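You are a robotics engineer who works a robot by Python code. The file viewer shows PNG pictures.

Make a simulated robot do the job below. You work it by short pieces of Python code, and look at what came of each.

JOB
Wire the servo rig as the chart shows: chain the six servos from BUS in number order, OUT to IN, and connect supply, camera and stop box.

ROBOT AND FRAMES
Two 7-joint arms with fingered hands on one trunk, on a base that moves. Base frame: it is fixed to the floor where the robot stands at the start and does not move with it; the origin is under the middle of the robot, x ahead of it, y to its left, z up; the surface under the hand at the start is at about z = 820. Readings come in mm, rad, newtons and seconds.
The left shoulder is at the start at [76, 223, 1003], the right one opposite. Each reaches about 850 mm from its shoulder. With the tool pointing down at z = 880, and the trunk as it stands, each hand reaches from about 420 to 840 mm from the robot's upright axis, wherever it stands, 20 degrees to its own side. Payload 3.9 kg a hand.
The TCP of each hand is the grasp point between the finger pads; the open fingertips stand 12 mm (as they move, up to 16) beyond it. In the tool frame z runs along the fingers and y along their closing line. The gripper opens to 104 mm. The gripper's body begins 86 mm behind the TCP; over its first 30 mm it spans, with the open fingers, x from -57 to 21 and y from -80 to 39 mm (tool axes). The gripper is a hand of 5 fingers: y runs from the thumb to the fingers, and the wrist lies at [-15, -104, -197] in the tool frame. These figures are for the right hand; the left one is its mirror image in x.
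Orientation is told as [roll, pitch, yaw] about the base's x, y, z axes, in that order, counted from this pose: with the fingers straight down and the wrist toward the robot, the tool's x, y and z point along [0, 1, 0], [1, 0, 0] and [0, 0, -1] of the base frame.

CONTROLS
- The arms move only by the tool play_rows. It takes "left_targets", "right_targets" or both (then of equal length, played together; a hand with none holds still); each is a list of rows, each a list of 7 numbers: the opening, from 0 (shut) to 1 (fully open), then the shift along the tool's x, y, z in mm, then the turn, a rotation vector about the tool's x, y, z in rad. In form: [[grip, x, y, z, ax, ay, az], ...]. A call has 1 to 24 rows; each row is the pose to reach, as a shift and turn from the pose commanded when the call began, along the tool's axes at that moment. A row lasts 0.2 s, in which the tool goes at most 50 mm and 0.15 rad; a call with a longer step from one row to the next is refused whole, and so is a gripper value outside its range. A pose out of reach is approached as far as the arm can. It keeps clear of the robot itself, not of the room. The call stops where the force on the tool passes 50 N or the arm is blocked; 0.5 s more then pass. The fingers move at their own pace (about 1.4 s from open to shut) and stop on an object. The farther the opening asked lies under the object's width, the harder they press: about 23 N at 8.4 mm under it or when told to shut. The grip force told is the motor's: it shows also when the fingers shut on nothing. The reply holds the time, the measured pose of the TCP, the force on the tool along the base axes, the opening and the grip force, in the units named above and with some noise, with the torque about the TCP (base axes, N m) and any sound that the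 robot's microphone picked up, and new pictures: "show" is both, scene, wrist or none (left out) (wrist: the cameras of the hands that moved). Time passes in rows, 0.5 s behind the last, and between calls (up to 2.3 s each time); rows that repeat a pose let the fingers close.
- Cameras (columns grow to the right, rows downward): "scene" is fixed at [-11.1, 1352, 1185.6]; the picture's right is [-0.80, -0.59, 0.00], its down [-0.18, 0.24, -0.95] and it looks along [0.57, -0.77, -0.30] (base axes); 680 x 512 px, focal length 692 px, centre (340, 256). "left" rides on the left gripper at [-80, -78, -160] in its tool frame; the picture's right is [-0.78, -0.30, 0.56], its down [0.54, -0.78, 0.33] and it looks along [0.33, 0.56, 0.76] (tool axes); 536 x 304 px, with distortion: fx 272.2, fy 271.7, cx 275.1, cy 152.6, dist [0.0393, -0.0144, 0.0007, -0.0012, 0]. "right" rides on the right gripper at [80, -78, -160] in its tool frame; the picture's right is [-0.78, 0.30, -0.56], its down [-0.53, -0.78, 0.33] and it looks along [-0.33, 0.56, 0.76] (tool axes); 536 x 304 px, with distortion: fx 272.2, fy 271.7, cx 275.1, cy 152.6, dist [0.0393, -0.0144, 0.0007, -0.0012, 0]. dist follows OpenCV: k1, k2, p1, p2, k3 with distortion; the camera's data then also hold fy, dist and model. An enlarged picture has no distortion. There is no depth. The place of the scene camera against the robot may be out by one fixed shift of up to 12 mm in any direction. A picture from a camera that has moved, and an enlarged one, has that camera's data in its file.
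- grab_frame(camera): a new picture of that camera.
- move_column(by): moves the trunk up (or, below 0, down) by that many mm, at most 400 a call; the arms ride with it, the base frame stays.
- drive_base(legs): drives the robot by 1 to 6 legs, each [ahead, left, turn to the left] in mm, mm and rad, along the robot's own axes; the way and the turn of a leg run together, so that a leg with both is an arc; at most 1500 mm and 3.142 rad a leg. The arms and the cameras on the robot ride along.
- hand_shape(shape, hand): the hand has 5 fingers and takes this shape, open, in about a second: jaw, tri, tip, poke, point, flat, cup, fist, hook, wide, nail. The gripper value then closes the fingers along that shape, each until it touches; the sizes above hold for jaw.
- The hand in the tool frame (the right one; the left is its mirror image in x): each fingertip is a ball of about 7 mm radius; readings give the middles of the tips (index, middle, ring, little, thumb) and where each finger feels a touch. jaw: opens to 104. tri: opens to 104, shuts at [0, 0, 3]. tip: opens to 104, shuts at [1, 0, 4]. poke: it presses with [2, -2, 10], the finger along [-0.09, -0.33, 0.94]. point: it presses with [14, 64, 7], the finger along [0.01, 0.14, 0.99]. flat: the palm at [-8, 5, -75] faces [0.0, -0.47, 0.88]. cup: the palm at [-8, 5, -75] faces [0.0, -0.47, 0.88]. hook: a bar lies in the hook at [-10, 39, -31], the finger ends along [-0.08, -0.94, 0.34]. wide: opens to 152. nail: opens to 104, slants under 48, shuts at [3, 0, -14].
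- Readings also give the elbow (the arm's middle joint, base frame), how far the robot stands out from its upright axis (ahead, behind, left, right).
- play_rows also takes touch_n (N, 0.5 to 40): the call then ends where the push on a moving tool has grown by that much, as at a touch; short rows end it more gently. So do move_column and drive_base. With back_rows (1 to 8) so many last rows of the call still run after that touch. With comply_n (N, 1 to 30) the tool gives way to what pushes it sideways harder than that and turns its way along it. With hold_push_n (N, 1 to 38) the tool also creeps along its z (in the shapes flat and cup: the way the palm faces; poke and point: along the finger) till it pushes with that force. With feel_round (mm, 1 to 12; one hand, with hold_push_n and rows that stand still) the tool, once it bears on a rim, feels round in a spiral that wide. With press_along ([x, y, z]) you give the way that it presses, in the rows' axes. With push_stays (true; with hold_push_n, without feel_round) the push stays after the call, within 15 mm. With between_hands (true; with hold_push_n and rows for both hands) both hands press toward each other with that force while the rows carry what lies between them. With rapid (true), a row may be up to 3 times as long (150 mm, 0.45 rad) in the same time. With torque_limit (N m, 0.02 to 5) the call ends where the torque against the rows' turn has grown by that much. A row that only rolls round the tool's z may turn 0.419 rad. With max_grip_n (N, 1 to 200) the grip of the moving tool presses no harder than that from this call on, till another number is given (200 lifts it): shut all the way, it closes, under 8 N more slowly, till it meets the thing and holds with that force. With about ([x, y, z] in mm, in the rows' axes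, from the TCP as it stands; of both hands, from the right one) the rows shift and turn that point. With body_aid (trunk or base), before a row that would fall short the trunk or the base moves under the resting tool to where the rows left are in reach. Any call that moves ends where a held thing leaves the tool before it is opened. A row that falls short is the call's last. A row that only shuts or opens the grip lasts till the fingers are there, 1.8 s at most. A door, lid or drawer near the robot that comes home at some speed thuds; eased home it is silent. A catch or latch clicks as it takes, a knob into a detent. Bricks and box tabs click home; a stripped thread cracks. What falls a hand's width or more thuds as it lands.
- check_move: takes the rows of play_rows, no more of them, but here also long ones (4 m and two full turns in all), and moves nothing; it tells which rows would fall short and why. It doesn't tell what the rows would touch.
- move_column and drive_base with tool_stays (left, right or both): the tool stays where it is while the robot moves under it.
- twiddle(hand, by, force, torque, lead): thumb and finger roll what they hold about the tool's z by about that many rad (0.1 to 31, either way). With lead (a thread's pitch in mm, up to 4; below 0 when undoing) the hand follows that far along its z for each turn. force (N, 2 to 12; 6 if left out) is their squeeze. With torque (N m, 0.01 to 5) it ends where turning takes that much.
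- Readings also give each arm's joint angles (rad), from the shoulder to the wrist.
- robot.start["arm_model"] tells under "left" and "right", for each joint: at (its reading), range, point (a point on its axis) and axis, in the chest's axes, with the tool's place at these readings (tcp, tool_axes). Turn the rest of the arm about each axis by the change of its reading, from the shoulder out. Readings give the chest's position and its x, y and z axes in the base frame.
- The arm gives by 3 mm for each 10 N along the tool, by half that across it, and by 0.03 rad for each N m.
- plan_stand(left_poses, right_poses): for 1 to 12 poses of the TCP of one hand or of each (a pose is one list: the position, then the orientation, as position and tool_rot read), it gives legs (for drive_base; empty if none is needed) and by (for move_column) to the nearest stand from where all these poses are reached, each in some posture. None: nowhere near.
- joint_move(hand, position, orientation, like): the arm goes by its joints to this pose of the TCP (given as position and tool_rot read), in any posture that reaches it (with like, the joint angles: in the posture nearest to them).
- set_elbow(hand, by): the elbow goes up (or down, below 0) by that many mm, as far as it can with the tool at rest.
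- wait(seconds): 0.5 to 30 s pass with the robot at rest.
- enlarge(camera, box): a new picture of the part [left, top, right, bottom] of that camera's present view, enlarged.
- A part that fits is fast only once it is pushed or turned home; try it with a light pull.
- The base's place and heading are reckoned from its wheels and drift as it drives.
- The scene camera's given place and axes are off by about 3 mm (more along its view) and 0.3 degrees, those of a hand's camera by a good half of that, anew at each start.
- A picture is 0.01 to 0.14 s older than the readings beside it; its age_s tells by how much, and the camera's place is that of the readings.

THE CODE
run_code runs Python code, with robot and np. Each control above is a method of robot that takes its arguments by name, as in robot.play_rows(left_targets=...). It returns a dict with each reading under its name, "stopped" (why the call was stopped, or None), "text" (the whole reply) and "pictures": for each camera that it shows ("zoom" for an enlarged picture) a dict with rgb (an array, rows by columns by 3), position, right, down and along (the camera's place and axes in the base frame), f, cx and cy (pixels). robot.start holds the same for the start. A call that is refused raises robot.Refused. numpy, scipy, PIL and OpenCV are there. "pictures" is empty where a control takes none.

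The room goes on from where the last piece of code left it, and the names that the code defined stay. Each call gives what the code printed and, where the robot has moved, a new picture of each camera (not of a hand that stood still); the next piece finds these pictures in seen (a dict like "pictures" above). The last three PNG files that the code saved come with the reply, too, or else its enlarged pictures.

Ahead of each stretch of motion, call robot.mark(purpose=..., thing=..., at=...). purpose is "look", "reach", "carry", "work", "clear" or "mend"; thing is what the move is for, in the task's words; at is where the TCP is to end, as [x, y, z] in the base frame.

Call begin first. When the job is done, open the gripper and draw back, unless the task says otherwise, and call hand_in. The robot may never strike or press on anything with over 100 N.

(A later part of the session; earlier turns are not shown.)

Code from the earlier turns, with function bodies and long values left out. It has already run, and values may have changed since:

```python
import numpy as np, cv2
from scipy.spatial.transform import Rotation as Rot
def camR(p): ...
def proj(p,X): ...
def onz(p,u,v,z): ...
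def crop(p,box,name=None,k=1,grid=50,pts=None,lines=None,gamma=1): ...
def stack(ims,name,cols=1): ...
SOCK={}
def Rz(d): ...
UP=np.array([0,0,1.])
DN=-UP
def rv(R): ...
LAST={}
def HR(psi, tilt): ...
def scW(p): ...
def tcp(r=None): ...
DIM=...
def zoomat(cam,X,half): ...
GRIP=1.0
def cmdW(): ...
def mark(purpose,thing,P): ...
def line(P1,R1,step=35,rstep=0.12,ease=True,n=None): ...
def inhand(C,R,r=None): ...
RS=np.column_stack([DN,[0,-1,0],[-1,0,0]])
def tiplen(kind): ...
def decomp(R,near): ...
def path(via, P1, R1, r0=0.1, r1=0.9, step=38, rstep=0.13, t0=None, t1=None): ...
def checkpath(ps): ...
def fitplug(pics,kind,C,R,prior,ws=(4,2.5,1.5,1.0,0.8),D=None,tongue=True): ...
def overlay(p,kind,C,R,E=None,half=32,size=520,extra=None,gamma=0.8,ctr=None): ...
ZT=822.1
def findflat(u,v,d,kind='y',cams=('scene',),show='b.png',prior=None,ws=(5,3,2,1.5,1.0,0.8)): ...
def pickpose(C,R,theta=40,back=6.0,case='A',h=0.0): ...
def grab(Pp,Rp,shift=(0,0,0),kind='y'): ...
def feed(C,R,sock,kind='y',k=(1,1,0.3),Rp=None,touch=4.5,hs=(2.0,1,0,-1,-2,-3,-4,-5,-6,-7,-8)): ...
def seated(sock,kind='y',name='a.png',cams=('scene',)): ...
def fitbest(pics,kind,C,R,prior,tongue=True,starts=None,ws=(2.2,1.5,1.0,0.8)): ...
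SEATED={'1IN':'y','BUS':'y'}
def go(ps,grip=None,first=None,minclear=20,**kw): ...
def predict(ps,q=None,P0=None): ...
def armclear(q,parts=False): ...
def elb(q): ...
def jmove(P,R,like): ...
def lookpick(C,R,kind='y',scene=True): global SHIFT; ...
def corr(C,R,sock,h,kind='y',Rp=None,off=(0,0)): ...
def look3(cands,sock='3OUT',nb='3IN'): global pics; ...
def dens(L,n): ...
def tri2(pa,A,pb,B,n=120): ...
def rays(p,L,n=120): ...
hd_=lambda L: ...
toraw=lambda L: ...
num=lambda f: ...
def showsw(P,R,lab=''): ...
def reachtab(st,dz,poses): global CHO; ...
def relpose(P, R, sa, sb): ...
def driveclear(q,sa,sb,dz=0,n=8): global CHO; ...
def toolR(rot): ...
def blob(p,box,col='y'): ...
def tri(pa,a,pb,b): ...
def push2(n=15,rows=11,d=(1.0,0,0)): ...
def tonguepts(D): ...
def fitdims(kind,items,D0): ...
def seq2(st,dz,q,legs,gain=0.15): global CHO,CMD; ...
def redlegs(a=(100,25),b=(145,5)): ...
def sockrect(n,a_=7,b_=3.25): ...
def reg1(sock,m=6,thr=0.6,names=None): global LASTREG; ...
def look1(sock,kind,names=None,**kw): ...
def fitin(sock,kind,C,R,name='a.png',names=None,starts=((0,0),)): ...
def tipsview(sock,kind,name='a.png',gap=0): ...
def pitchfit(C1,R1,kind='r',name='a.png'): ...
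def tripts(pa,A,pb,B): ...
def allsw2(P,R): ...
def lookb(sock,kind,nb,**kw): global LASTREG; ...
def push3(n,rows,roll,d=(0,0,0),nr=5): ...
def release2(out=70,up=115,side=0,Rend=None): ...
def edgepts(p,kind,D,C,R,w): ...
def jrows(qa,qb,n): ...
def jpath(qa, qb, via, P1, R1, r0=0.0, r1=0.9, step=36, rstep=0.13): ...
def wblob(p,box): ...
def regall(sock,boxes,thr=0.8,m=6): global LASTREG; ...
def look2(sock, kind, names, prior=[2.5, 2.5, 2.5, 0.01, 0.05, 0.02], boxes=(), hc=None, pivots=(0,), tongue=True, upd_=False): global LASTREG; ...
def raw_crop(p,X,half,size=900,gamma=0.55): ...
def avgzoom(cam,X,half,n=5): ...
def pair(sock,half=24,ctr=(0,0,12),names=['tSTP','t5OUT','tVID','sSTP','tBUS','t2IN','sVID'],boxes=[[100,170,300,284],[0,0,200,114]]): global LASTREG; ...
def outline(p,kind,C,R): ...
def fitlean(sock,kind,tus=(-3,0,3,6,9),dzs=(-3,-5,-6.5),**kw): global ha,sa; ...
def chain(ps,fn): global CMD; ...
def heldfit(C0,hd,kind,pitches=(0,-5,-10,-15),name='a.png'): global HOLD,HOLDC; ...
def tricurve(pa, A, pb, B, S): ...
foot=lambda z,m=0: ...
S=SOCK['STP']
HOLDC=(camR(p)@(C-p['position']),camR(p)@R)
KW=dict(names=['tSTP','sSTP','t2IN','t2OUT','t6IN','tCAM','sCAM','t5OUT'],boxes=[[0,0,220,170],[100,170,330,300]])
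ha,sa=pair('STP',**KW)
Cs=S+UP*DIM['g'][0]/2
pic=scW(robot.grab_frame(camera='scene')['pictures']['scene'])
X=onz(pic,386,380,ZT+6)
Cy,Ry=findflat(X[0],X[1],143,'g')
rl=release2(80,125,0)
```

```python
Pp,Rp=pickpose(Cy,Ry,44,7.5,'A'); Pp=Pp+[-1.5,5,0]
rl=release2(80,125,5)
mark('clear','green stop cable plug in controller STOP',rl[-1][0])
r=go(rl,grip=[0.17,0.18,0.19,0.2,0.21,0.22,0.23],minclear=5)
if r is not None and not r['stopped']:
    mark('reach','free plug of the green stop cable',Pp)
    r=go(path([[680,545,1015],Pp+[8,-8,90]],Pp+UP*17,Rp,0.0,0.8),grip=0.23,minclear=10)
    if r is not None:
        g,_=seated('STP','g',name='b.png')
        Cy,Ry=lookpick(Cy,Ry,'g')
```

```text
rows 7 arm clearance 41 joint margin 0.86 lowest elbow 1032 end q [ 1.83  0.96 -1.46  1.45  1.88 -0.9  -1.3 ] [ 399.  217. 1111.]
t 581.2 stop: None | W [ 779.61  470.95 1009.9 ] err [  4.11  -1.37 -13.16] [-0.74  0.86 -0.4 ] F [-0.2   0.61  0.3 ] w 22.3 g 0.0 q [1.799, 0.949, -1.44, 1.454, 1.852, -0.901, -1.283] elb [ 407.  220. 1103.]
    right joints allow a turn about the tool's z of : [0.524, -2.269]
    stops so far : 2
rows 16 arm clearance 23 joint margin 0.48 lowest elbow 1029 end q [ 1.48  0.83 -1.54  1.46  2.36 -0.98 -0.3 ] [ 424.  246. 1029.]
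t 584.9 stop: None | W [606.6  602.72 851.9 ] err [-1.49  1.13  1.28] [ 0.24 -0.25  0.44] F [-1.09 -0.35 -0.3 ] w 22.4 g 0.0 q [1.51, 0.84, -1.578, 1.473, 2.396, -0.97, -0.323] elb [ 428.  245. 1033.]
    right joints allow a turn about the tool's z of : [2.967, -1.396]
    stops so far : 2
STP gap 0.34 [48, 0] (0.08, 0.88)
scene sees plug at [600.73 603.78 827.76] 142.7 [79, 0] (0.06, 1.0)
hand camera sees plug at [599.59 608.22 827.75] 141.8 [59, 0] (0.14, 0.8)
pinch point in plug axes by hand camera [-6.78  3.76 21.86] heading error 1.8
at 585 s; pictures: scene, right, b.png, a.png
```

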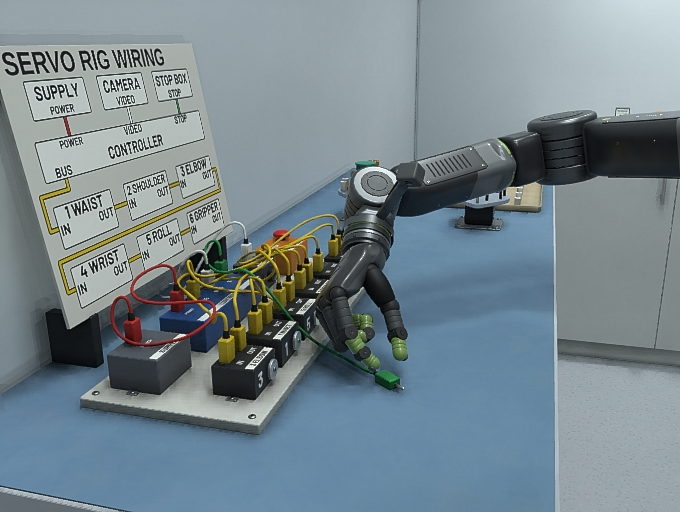

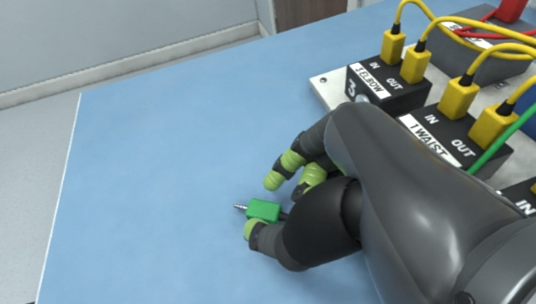

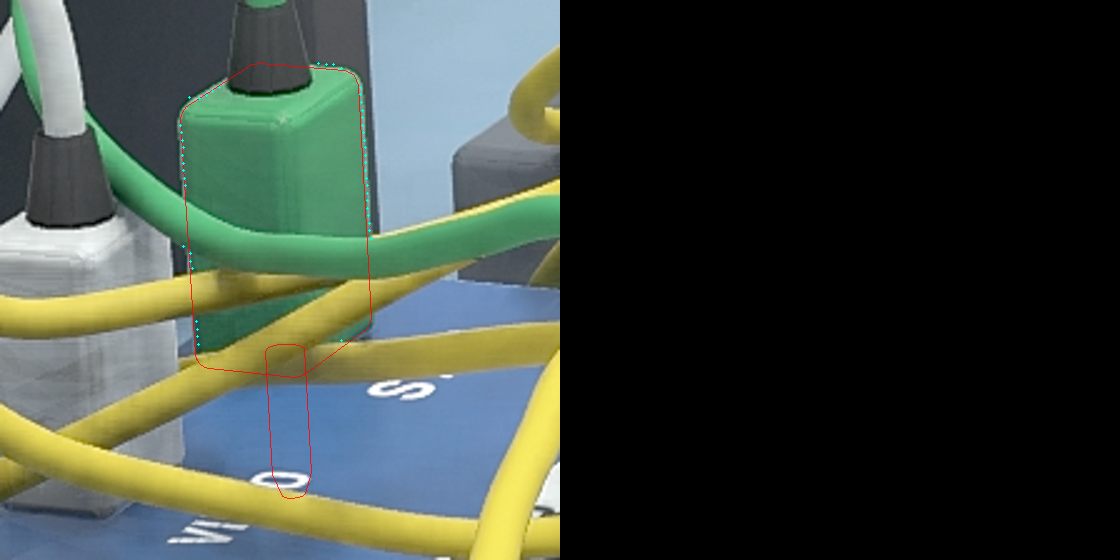

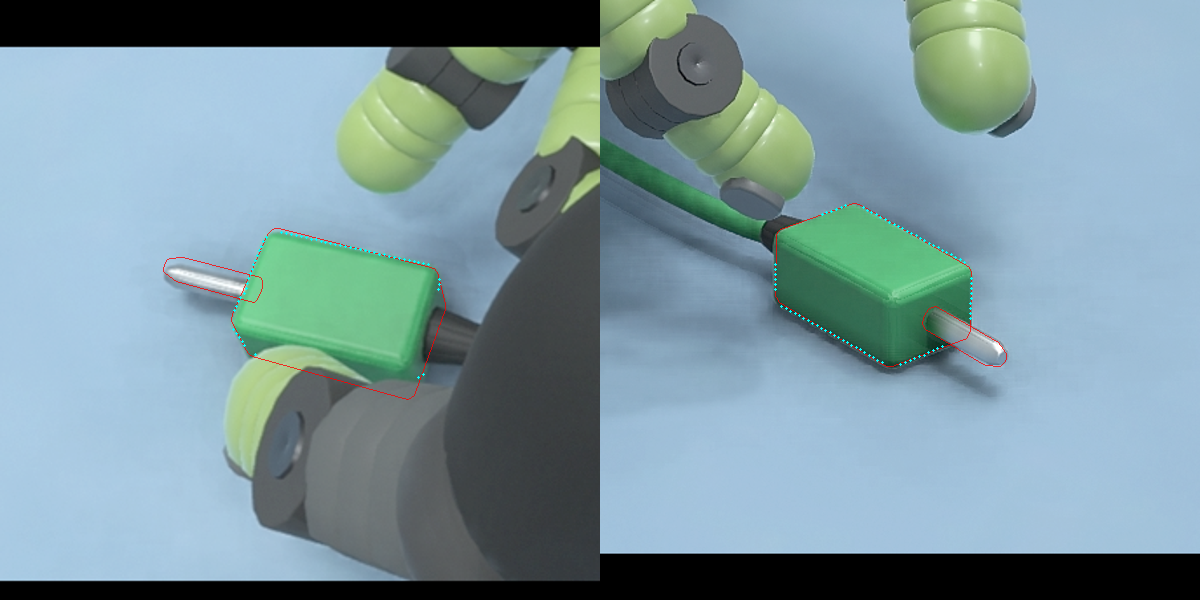

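```python
Pc,Rc=cmdW(); r=grab(np.array([Pc[0],Pc[1],Pp[2]]),Rp,Ry[:,0]*-1.3+Ry[:,1]*-4.8)
if GRIP==0: C2,R2=heldfit(np.array([600.7,603.8,828.]),142.7,'g')
pth=zoomat('right',tcp()[0]+tcp()[1]@np.array([0,-25,-25]),45); psc=zoomat('scene',tcp()[0]+tcp()[1]@np.array([0,-25,-25]),50)
crop(pth,[0,0,pth['rgb'].shape[1],pth['rgb'].shape[0]],k=2.4,grid=50,gamma=.6).save('b.png'); crop(psc,[0,0,680,512],k=2,grid=50,gamma=.6).save('c.png')
```

```text
t 587.6 stop: stopped in row 11 (right hand): the force on the tool changed by as much as was asked; the commanded pose now lies on the row's line, as far along as the tool got | W [611.75 605.41 831.3 ] err [ 1.16 -0.28  1.67] [-0.02  0.16 -0.02] F [ 0.2  -0.61  0.2 ] w 25.4 g 0.0 q [1.471, 0.812, -1.573, 1.431, 2.388, -0.963, -0.344] elb [ 433.  254. 1024.]
    right joints allow a turn about the tool's z of : [2.967, -1.222]
    stops so far : 2
    stopped in row 11 (right hand) : the force on the tool changed by as much as was asked; the commanded pose now lies on the row's line, as far along as the tool got
touch height error -2.3
t 589.3 stop: None | W [611.94 605.34 831.7 ] err [ 0.19 -0.07  0.4 ] [0. 0. 0.] F [ 0.72 -0.37  1.  ] w 8.1 g 10.0 q [1.471, 0.812, -1.573, 1.429, 2.388, -0.963, -0.344] elb [ 433.  254. 1024.]
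    right_mean force : [-0.12, -0.1, 0.52]
    right_touch : [[0.5, 6.8, 3.9], None, None, None, [-0.6, -8.1, 3.6]]
    right joints allow a turn about the tool's z of : [2.967, -1.222]
    stops so far : 2
[1.9, 10.8, 4.4] [0.4, -14.3, 2.7]
scene [602.26 605.64 829.52] 153.3 nose up 1.4 [69, 18] (0.06, 0.84)
hand [602.33 605.6  829.11] 153.9 nose up 0.3 [59, 30] (0.17, 0.76)
held [ 4.52 -3.8   7.58] [-172.99  -42.83  -14.69]
at 589 s; pictures: scene, right, a.png, b.png, c.png
```

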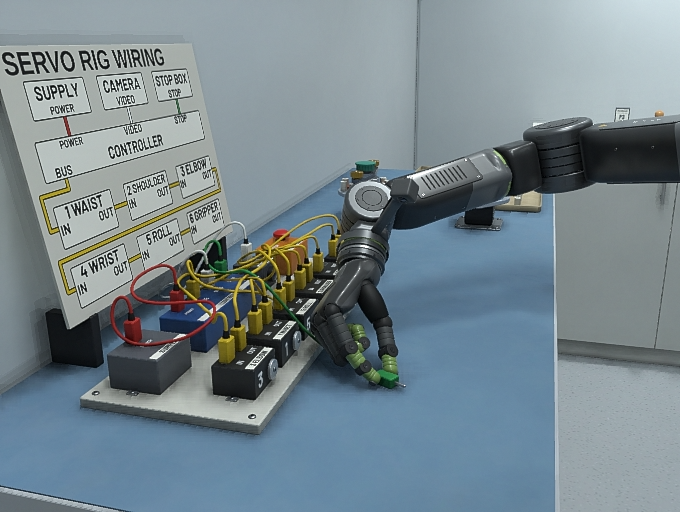

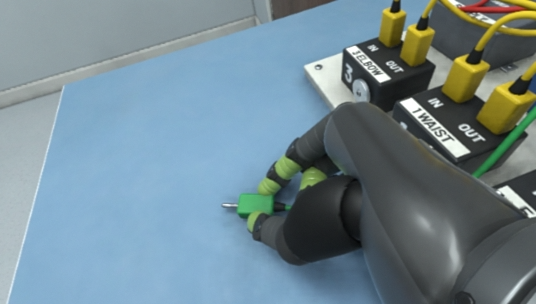

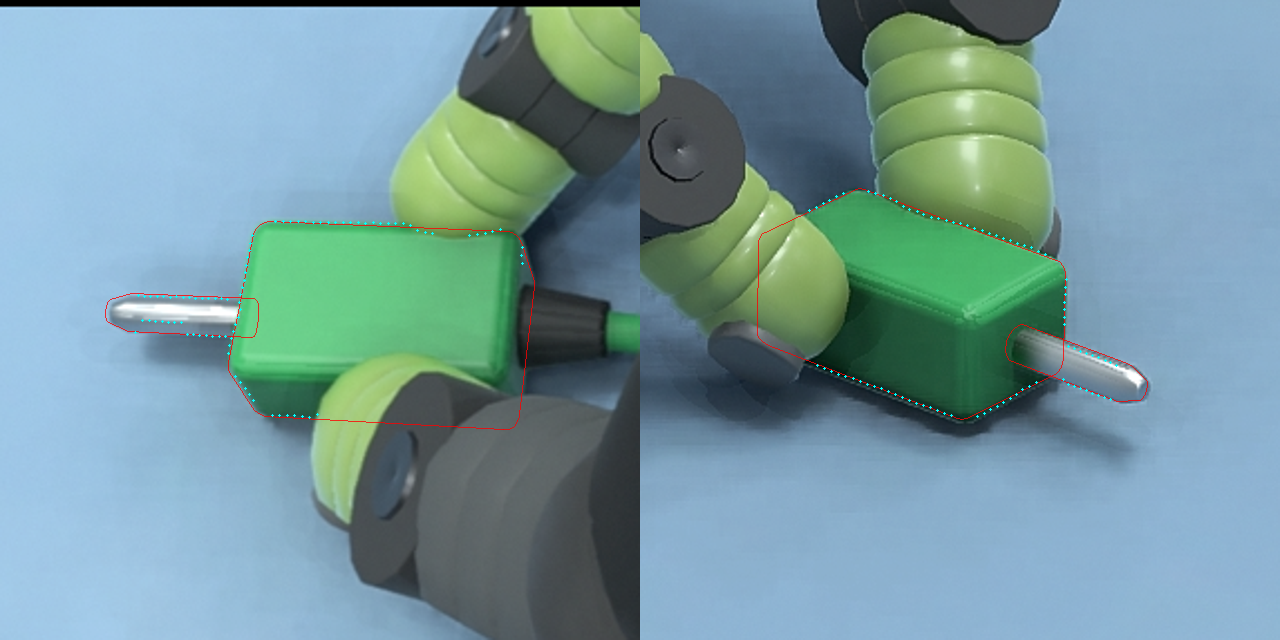

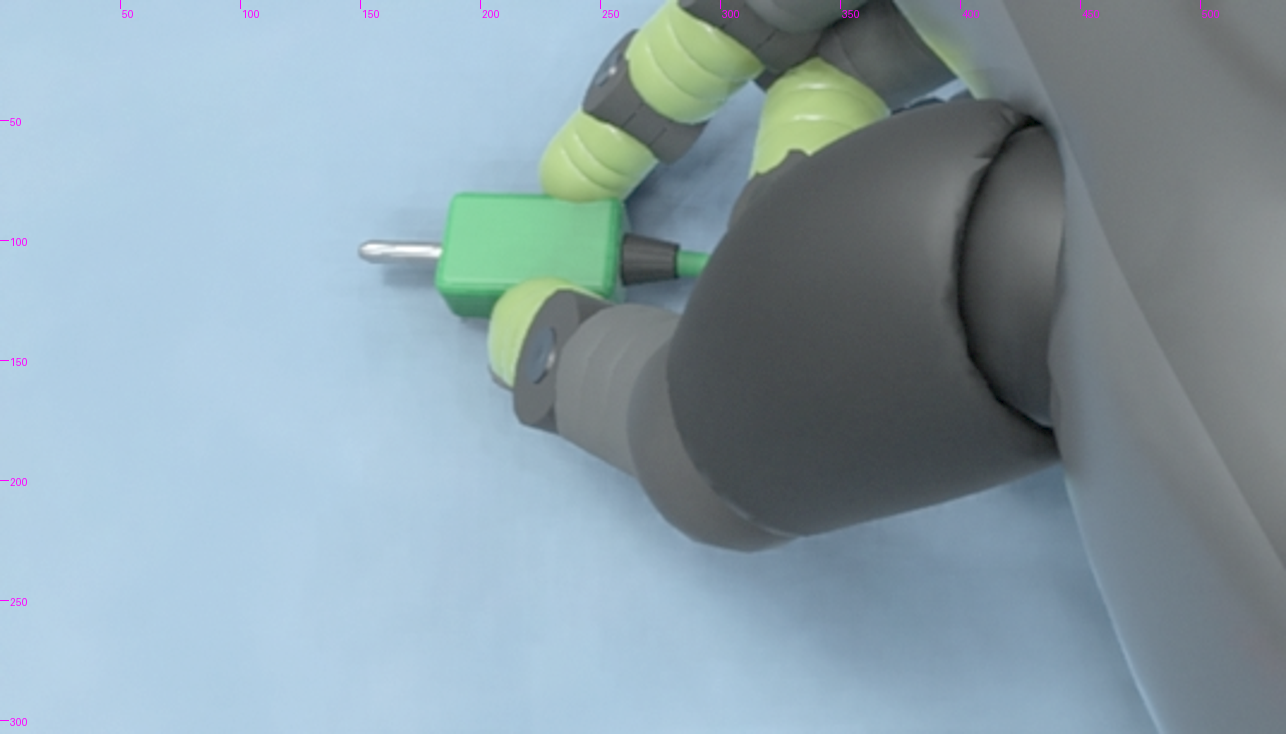

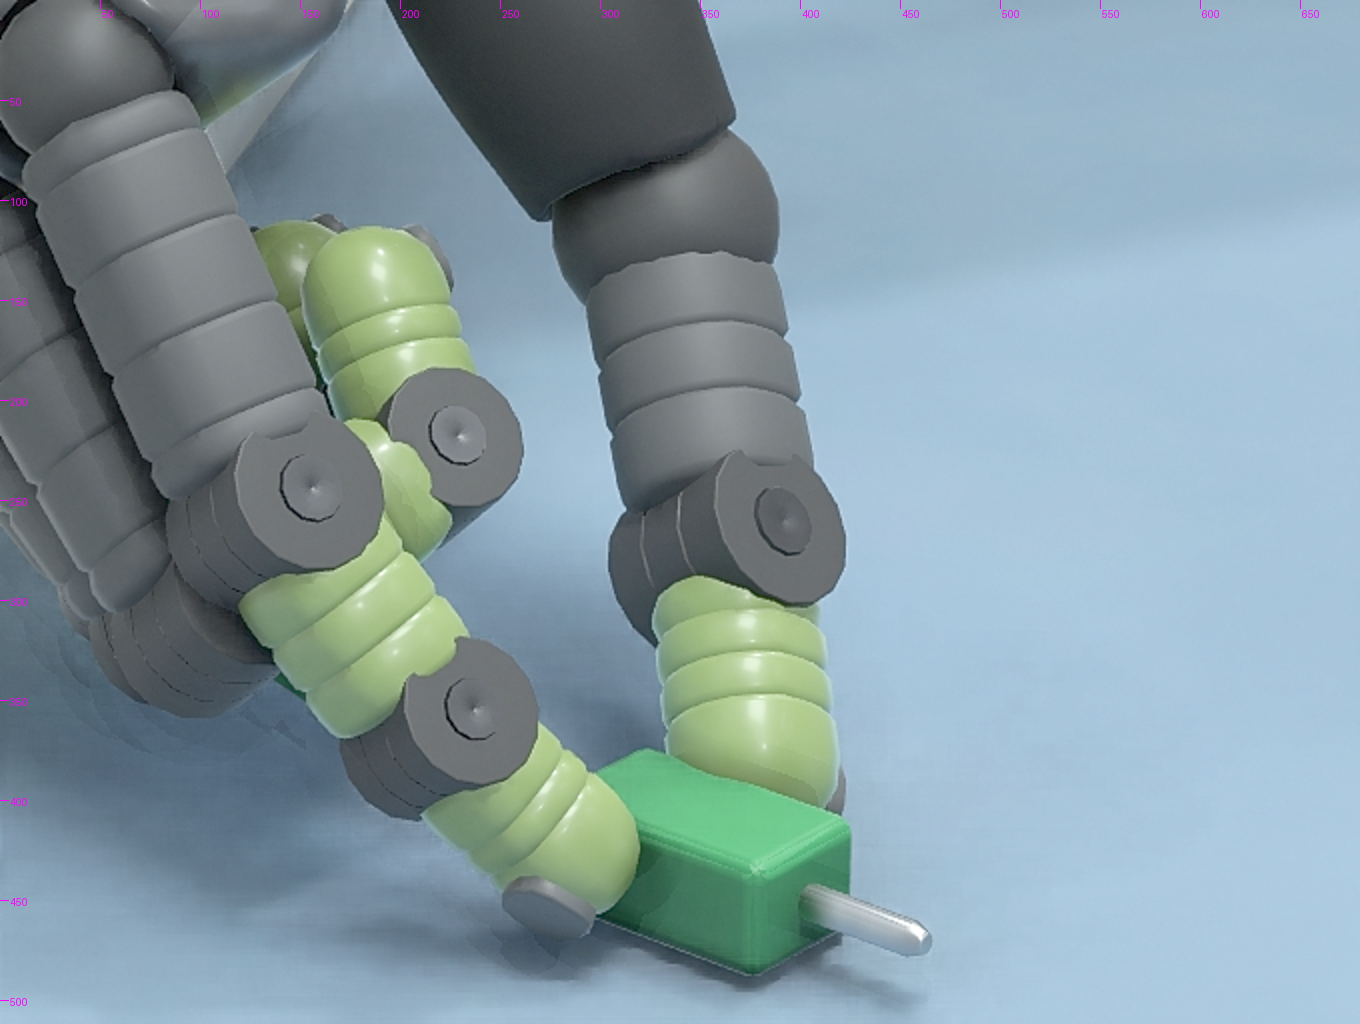

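```python
P_,R_=tcp()
# tie the hand picture to the scene picture by the pin tip and the plug corner
Xs=[]
for nm,a_,b_ in [('pin tip',(362,252),(926,941)),('top nose corner thumb side',(440,283),(848,825)),('IP cap',(540,355),(783,520)),('MP ball',(742,432),(665,225)),('DIP cap',(607,72),(475,710))]:
    X,e=tri(pth,np.array(a_)/2.4,psc,np.array(b_)/2); Xs.append(X); print(nm,X.round(1),round(e,1),'tool',(R_.T@(X-P_)).round(1))
mm=psc['f']*2/np.linalg.norm(Xs[2]-psc['position']); print('px/mm',mm,'IP radius',72/mm,'MP radius',113/mm,'distal',85/mm,'prox',98/mm)
pb=avgzoom('scene',np.array([850,285,890.]),40,3); 
ring=lambda c,r_,z:np.array([[c[0]+r_*np.cos(t),c[1]+r_*np.sin(t),z] for t in np.linspace(0,2*np.pi,40)])
crop(pb,[140,100,560,400],k=3,grid=50,gamma=.8,lines=[proj(pb,ring((847,272),14,892)),proj(pb,ring((847,272),14,886)),proj(pb,ring((847,272),6,897)),proj(pb,ring((847,272),6,873.4)),proj(pb,sockrect('SBX'))]).save('a.png')
```

```text
pin tip [578.7 616.4 829.8] 0.5 tool [ 22.5 -11.   24.5]
top nose corner thumb side [588.7 604.5 834.3] 0.7 tool [ 14.8 -14.6  10.7]
IP cap [600.1 580.2 853.1] 0.0 tool [ 10.9 -27.2 -19.2]
MP ball [617.4 556.2 871.9] 0.2 tool [  3.7 -36.2 -52.4]
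DIP cap [620.7 618.2 848.4] 0.3 tool [ 12.1  15.5 -11.5]
px/mm 10.29323757856377 IP radius 6.994883723459753 MP radius 10.978081399318778 distal 8.257848840195543 prox 9.520813956931331
at 589 s; pictures: a.png
```

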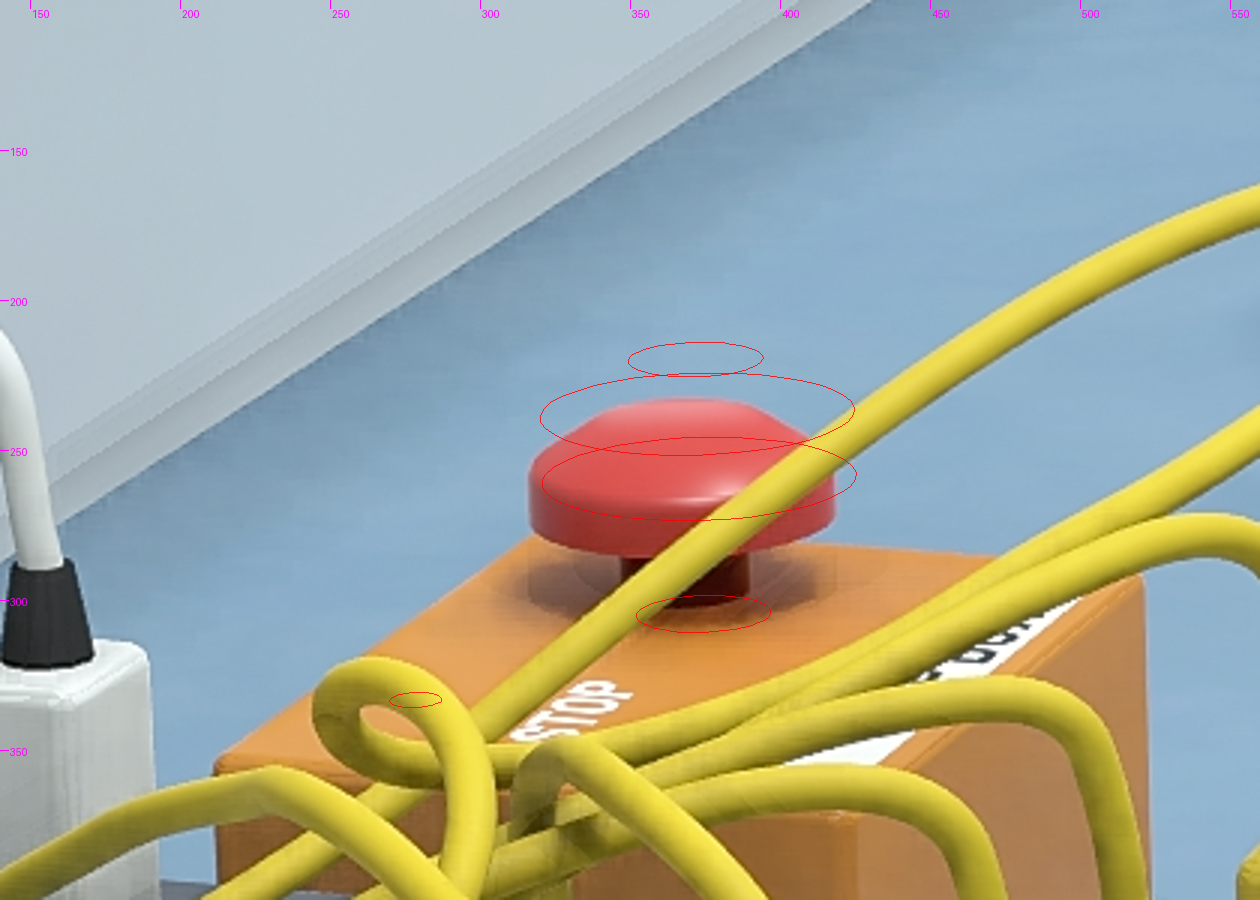

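```python
BTN=np.array([853.1,266.9])
crop(pb,[140,100,560,400],k=2,grid=50,gamma=.8,lines=[proj(pb,ring(BTN,13.6,883.7)),proj(pb,ring(BTN,13.6,880.3)),proj(pb,ring(BTN,6,889.4)),proj(pb,ring(BTN,5.8,873.4))]).save('c.png')
S=SOCK['SBX']; R1=HR(180,-47)@Rz(3); Cp=S+UP*(30+tiplen('g')); P1=Cp-R1@np.array([4.8,-2,8.5])+[2,2,-1]
ps=path([[618,595,915],[695,495,1020],[810,345,1030]],P1,R1,0.08,0.85)
for P_,R_ in ps[::2]: print(P_.round(),np.round(decomp(R_,80)[:2]),'heel',(P_+R_@np.array([-58,-20,-129])).round(),'cam',(P_+R_@np.array([80,-78,-160])).round())
o,cl,mg=predict(ps); print([round(armclear(q)) for q,e in o],mg)
mark('carry','green stop cable plug to STOP BOX STOP',P1+DN*30)
r=go(ps,minclear=5)
if r is not None:
    KW=dict(names=['tSBX','sSBX','t4IN','t4OUT','t6OUT','s6OUT','tCAM'],boxes=[[0,0,220,170],[100,170,330,300]])
    ha,sa=pair('SBX',ctr=(0,0,40),half=36,**KW); outs=[]
    for k_ in (0,.5,1):
        C,R=ha['position']+camR(ha).T@HOLDC[0],camR(ha).T@HOLDC[1]; pin=C-R[:,0]*7; R=R@Rz(-10*k_); C=pin+R[:,0]*7
        outs+=fitbest([ha,sa],'g',C,R,[3,3,3,.04,.06,.06],True,starts=[(a_,0) for a_ in (-4,0,4)],ws=(3,2,1.2,.8,.6))
    outs.sort(key=lambda o:-o[0])
    for sc,c_,r_,inf,_ in outs[:4]: print('  score',round(sc),'tip',c_+r_[:,0]*tiplen('g')-S,'turn',np.degrees(rv(RS@r_.T)),inf['n'],inf['med'])
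    _,C,R,inf,Es=outs[0]; ha['E'],sa['E']=Es
    stack([overlay(q,'g',C,R,half=44,size=800,gamma=.65,extra=[sockrect('SBX'),np.array([S,S+UP*30]),ring(BTN,13.6,883.7)],ctr=S+[0,-6,32]) for q in (ha,sa)],'a.png',cols=2)
```

```text
[612. 605. 853.] [143.  44.] heel [706. 510. 905.] cam [ 609.  510. 1023.]
[619. 594. 920.] [146.  38.] heel [710. 507. 987.] cam [ 603.  510. 1096.]
[642. 562. 974.] [150.  24.] heel [ 724.  492. 1068.] cam [ 597.  498. 1152.]
[ 673.  523. 1009.] [155.  11.] heel [ 738.  470. 1124.] cam [ 596.  472. 1180.]
[ 701.  487. 1021.] [160.  -3.] heel [ 743.  449. 1152.] cam [ 592.  441. 1176.]
[ 731.  445. 1025.] [165. -16.] heel [ 745.  417. 1165.] cam [ 594.  397. 1156.]
[ 766.  396. 1028.] [171. -29.] heel [ 750.  374. 1169.] cam [ 607.  341. 1127.]
[ 807.  348. 1030.] [176. -42.] heel [ 761.  326. 1164.] cam [ 635.  279. 1092.]
[844. 317. 984.] [178. -47.] heel [ 789.  294. 1113.] cam [ 670.  243. 1031.]
[861. 308. 938.] [178. -47.] heel [ 805.  285. 1068.] cam [687. 234. 986.]
[20, 47, 89, 126, 158, 184, 205, 217, 222, 224, 223, 220, 215, 207, 197, 174, 143, 114, 98] 0.4731461373117982
rows 19 arm clearance 20 joint margin 0.47 lowest elbow 1034 end q [ 1.59  0.87 -1.28  0.76  2.21 -1.02 -2.08] [ 422.  237. 1059.]
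t 593.8 stop: None | W [858.04 305.84 938.8 ] err [-2.77 -2.04  0.44] [ 0.04 -0.02 -0.3 ] F [-0.92 -0.19 -1.3 ] w 8.2 g 10.4 q [1.562, 0.883, -1.248, 0.777, 2.189, -1.007, -2.07] elb [ 419.  235. 1058.]
    right_touch : [[0.2, 7.6, 4.2], None, None, None, [0.1, -8.9, 4.5]]
    right joints allow a turn about the tool's z of : [1.571, -0.698]
    stops so far : 2
reg [('tSBX', [-1.4, -3.2]), ('t4IN', [0.0, -3.0]), ('tCAM', [-1.5, -4.1])] [-0.7   2.13  1.1   0.69 -1.36  0.3 ] 0.04
  score 127 tip [ 1.41 -3.79 31.08] turn [ 5.45  1.09 -0.79] [50, 41, 22, 27] (0.1, 0.91)
  score 124 tip [ 1.27 -3.8  31.08] turn [5.24 0.59 0.09] [45, 42, 21, 27] (0.1, 0.92)
  score 124 tip [ 1.29 -3.79 31.07] turn [5.3  0.7  0.12] [46, 42, 21, 27] (0.1, 0.91)
  score 115 tip [ 1.18 -4.18 31.38] turn [ 7.9   0.72 -1.45] [43, 41, 23, 25] (0.12, 0.87)
at 594 s; pictures: scene, right, c.png, a.png
```

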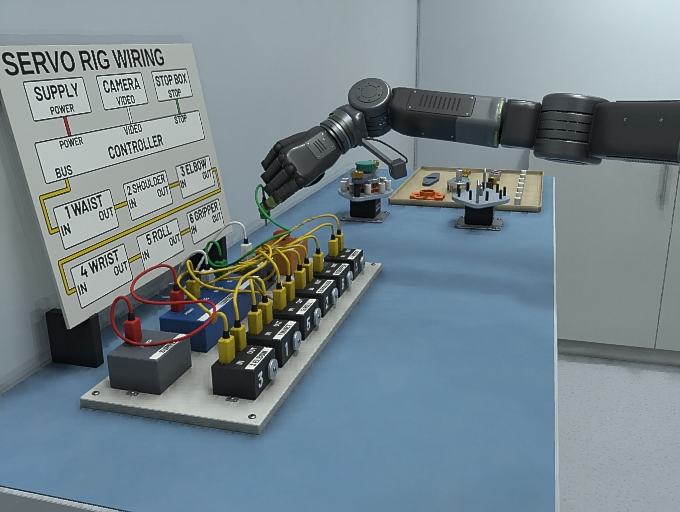

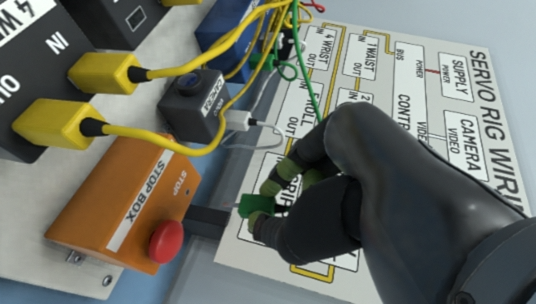

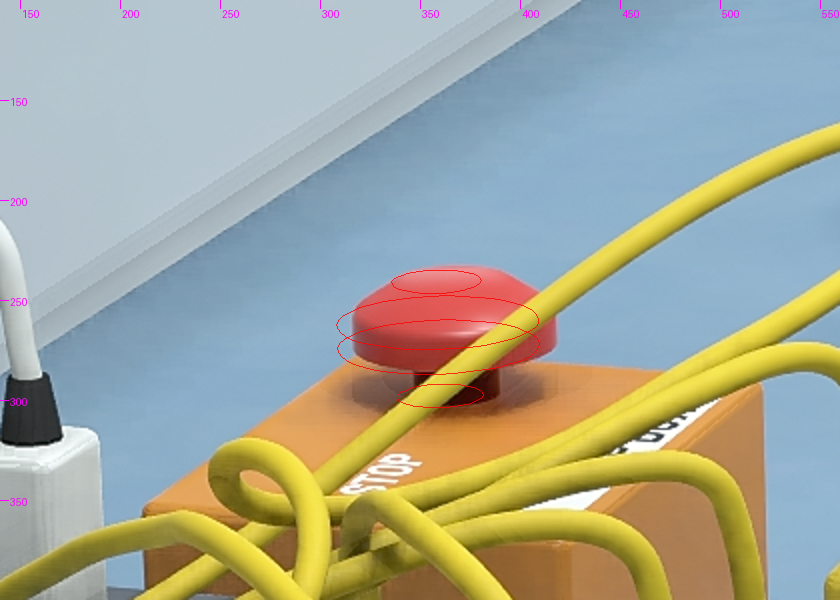

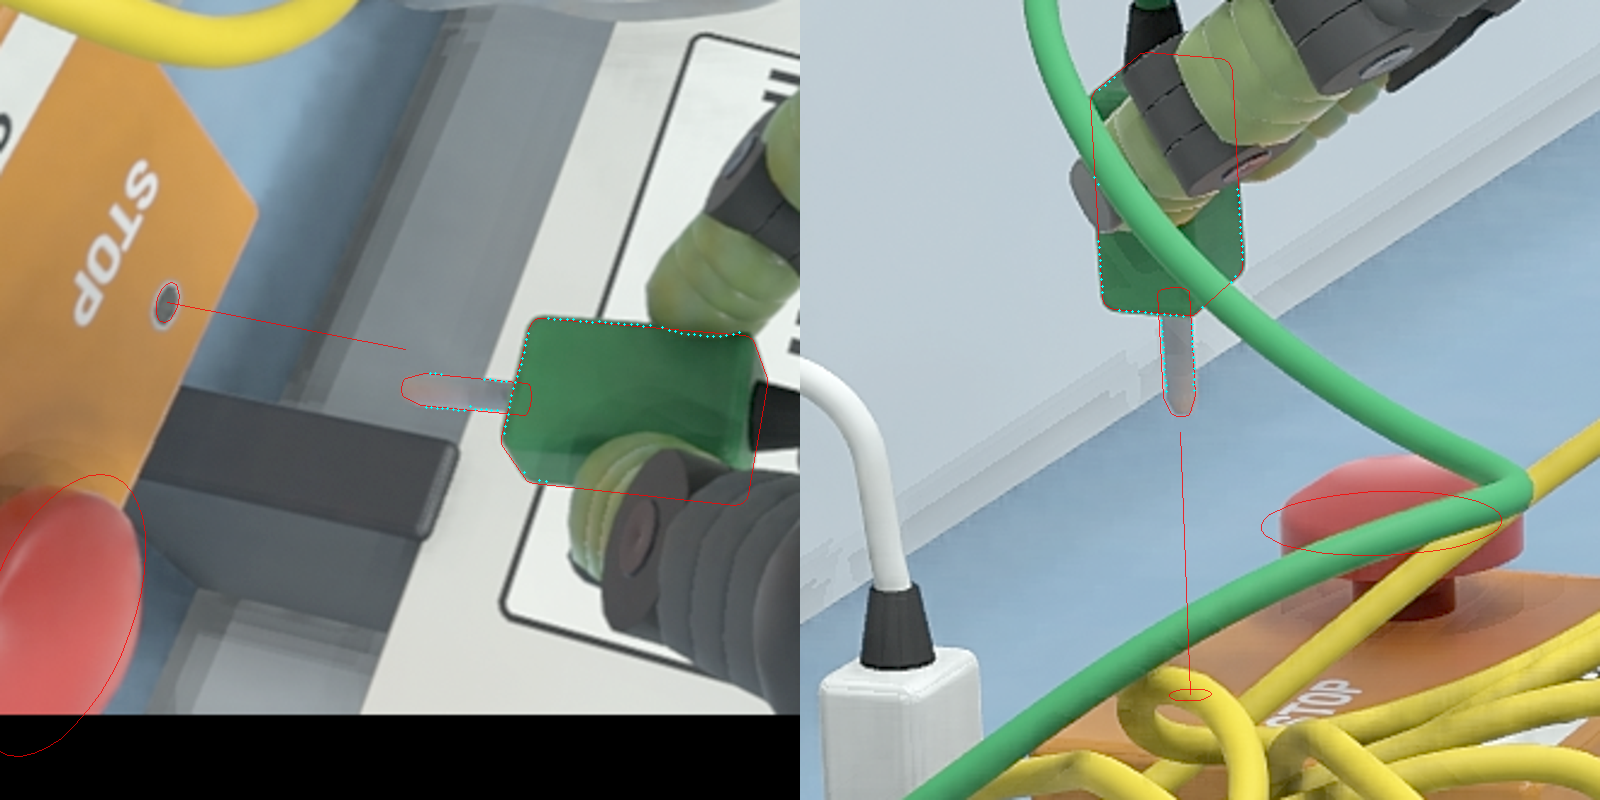

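```python
BTN=np.array([851.3,265.3])
HOLD=inhand(C,R); HOLDC=(camR(ha)@(C-ha['position']),camR(ha)@R)
RSX=Rz(-5)@RS
w_=rv(RSX@R.T); Rp_=Rot.from_rotvec(w_*[.9,.9,1]).as_matrix()@R
P1,R1=corr(C,R,'SBX',3,'g',Rp=Rp_)
def btnclear(P,Rt,give=0):
    # thumb as spheres against the button's head
    pts=[]
    for t in np.linspace(0,1,6): pts.append((np.array([0.4-give,-14.3,2.7])*(1-t)+np.array([2-give*.6,-27,-19])*t,8.4))
    for t in np.linspace(0,1,6): pts.append((np.array([2-give*.6,-27,-19])*(1-t)+np.array([3.7,-36,-52])*t,10+t))
    for a in np.linspace(0,2*np.pi,16): pts.append((np.array([11-give*.6,-27+7*np.cos(a),-19+7*np.sin(a)]),0.5))
    B=np.array([[BTN[0]+r_*np.cos(a),BTN[1]+r_*np.sin(a),z] for r_,z in [(0,890),(6,889.6),(10,887),(13.6,884),(13.6,880.5)] for a in np.linspace(0,2*np.pi,36)])
    return round(min(np.linalg.norm(B-(P+Rt@x),axis=1).min()-r_ for x,r_ in pts),1)
print(P1,decomp(R1,80),'button clearance: above',btnclear(P1,R1),'fed',btnclear(P1+DN*12,R1),'home, rolled 9',btnclear(P1+DN*22,R1@Rz(9),5))
r=go(line(P1,R1,n=6),touch_n=4)
def refit(sock,kind):
    global ha,sa
    S=SOCK[sock]; ha,sa=pair(sock,ctr=(0,-4,18),half=30,**KW)
    C,R=ha['position']+camR(ha).T@HOLDC[0],camR(ha).T@HOLDC[1]; print('tip',C+R[:,0]*tiplen(kind)-S)
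    outs=fitbest([ha,sa],kind,C,R,[1.5,1.5,1.5,.03,.04,.03],True,starts=[(a_,0) for a_ in (-2,0,2)],ws=(2,1.5,1,.7,.5))
    for sc,c_,r_,inf,_ in outs[:4]: print('  score',round(sc),'tip',c_+r_[:,0]*tiplen(kind)-S,'turn',np.degrees(rv(RS@r_.T)),inf['n'],inf['med'])
    _,C,R,inf,Es=outs[0]; ha['E'],sa['E']=Es
    stack([overlay(q,kind,C,R,half=36,size=800,gamma=.65,extra=[sockrect(sock),ring(BTN,13.6,883.7)],ctr=S+[0,-10,18]) for q in (ha,sa)],'a.png',cols=2); return C,R
C,R=refit('SBX','g')
```

```text
[857.53 307.11 911.15] (np.float64(171.76612468272197), np.float64(-45.98255357897499), array([-0.09,  0.  ,  0.09])) button clearance: above 19.0 fed 9.8 home, rolled 9 3.0
rows 6 arm clearance 65 joint margin 0.64 lowest elbow 1041 end q [ 1.48  0.92 -1.24  0.86  2.22 -0.87 -1.98] [ 407.  225. 1041.]
t 595.5 stop: None | W [858.2 307.7 910.7] err [ 0.67  0.59 -0.45] [-0.03  0.05  0.11] F [-0.42 -0.27  0.4 ] w 8.2 g 10.2 q [1.468, 0.915, -1.218, 0.855, 2.215, -0.871, -1.983] elb [ 410.  224. 1039.]
    right_touch : [[0.3, 6.7, 4.0], None, None, None, [0.6, -9.3, 4.4]]
    right joints allow a turn about the tool's z of : [1.396, -1.047]
    stops so far : 2
reg [('tSBX', [-1.1, -2.0]), ('s6OUT', [-0.6, -1.9]), ('t4IN', [-0.7, -1.7]), ('tCAM', [-1.0, -2.0]), ('tSBX', [-1.1, -2.1])] [ 0.56  1.77 -0.02 -0.51 -1.52  0.72] 0.06
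tip [1.32 1.04 2.57]
  score 131 tip [0.47 0.74 3.04] turn [ 0.91 -0.66  4.99] [41, 41, 30, 23] (0.07, 0.97)
  score 131 tip [0.36 0.65 3.  ] turn [ 1.38 -1.11  4.71] [39, 40, 31, 22] (0.06, 0.99)
  score 128 tip [0.45 0.69 3.  ] turn [ 1.24 -0.7   5.53] [38, 42, 30, 22] (0.05, 0.97)
at 595 s; pictures: scene, right, a.png
```

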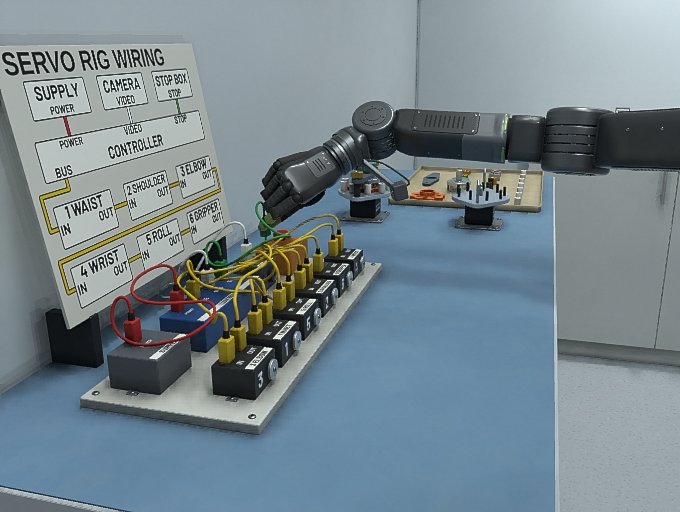

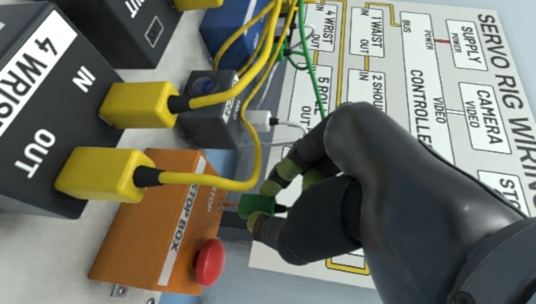

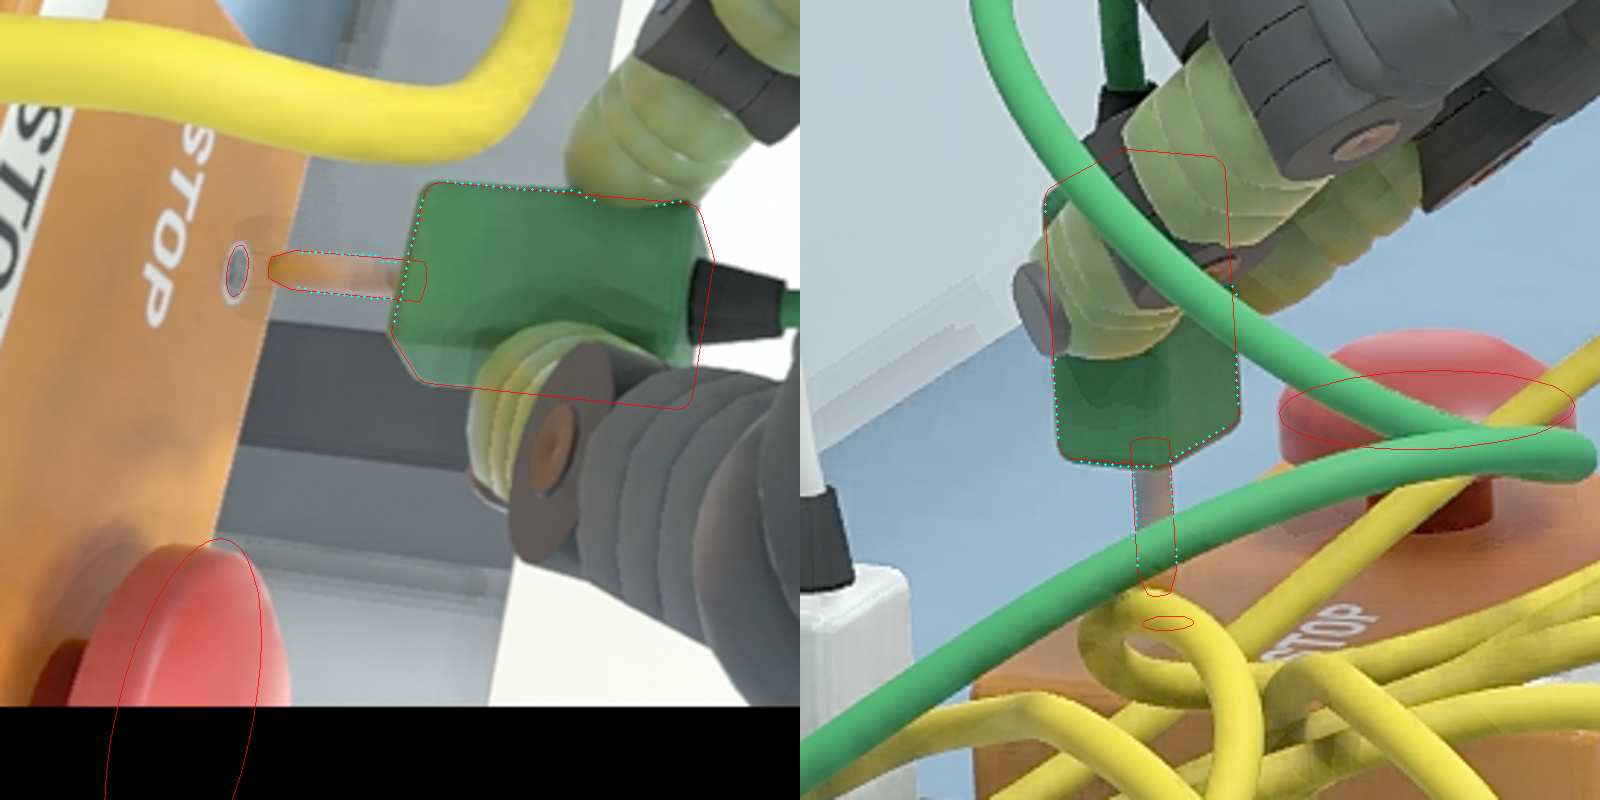

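```python
mark('work','green stop cable plug into STOP BOX STOP',tcp()[0]+DN*17)
d=feed(C,R,'SBX','g',k=(.5,.5,0),hs=(2,1,0,-1,-2,-3.5,-5,-6.5,-8,-9.5,-11,-12.5,-14))
def fitsbx(dzs):
    global ha,sa
    ha,sa=pair('SBX',ctr=(0,-8,14),half=30,**KW); outs=[]
    for tu in (-3,0,4):
      for dz in dzs:
        R_=Rot.from_rotvec(np.radians([-tu,0,0])).as_matrix()@Rz(-4)@RS; C_=S+UP*dz-R_[:,0]*tiplen('g')
        c_,r_,inf=fitplug([ha,sa],'g',C_,R_,[1,1,1.5,.05,.05,.06],ws=(2,1.2,.9,.7,.5),tongue=False); outs.append((sum(inf['n'])*inf['med'][1] if inf['med'] else 0,c_,r_,inf,[list(p['E']) for p in (ha,sa)]))
    outs.sort(key=lambda o:-o[0])
    for sc,c_,r_,inf,_ in outs[:3]: print('  score',round(sc),'tip',c_+r_[:,0]*tiplen('g')-S,'turn',np.degrees(rv(RS@r_.T)),inf['n'],inf['med'])
    _,C1,R1,inf,Es=outs[0]; ha['E'],sa['E']=Es
    stack([overlay(q,'g',C1,R1,half=34,size=800,gamma=.65,extra=[sockrect('SBX'),ring(BTN,13.6,883.7)],ctr=S+[0,-12,14]) for q in (ha,sa)],'a.png',cols=2)
    P_,R_=tcp(); print('index, thumb',[ (P_+R_@np.array(LAST['right_fingertips'][i])-S).round(1) for i in (0,4)],'button',btnclear(P_,R_,max(0,0.4-LAST['right_fingertips'][4][0]))); return C1,R1
C1,R1=fitsbx((d,d+1.5))
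```

```text
t 598.5 stop: stopped in row 13 (right hand): the force on the tool changed by as much as was asked; the commanded pose now lies on the row's line, as far along as the tool got | W [856.97 306.98 898.2 ] err [-0.55  0.29  4.54] [ 0.15  0.13 -0.13] F [ 0.13 -0.8   1.4 ] w 6.9 g 23.0 q [1.435, 0.915, -1.197, 0.852, 2.225, -0.864, -2.005] elb [ 410.  224. 1032.]
    right_touch : [[-0.5, 7.7, 3.6], None, None, None, [0.0, -7.9, 3.5]]
    right joints allow a turn about the tool's z of : [1.571, -1.396]
    stops so far : 2
    stopped in row 13 (right hand) : the force on the tool changed by as much as was asked; the commanded pose now lies on the row's line, as far along as the tool got
depth by arm -9.5
reg [('tSBX', [-2.1, -2.7]), ('s6OUT', [-0.5, -3.1]), ('t4IN', [-0.4, -2.5]), ('tSBX', [-2.1, -2.8])] [-0.35  1.74  0.81  0.2  -1.12  1.06] 0.01
  score 40 tip [ 0.11 -0.41 -7.91] turn [ 1.6  -0.02  4.02] [21, 21, 0, 0] (0.15, 0.95)
  score 39 tip [-0.24 -0.36 -8.1 ] turn [ 0.59 -1.01  4.32] [19, 24, 0, 0] (0.14, 0.91)
  score 39 tip [-0.21  0.9  -7.72] turn [-2.   -0.8   2.92] [20, 22, 0, 0] (0.09, 0.93)
index, thumb [array([-0.8, 13. , 23. ]), array([-3.4, -9.7, 21.2])] button 9.3
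at 599 s; pictures: scene, right, a.png
```

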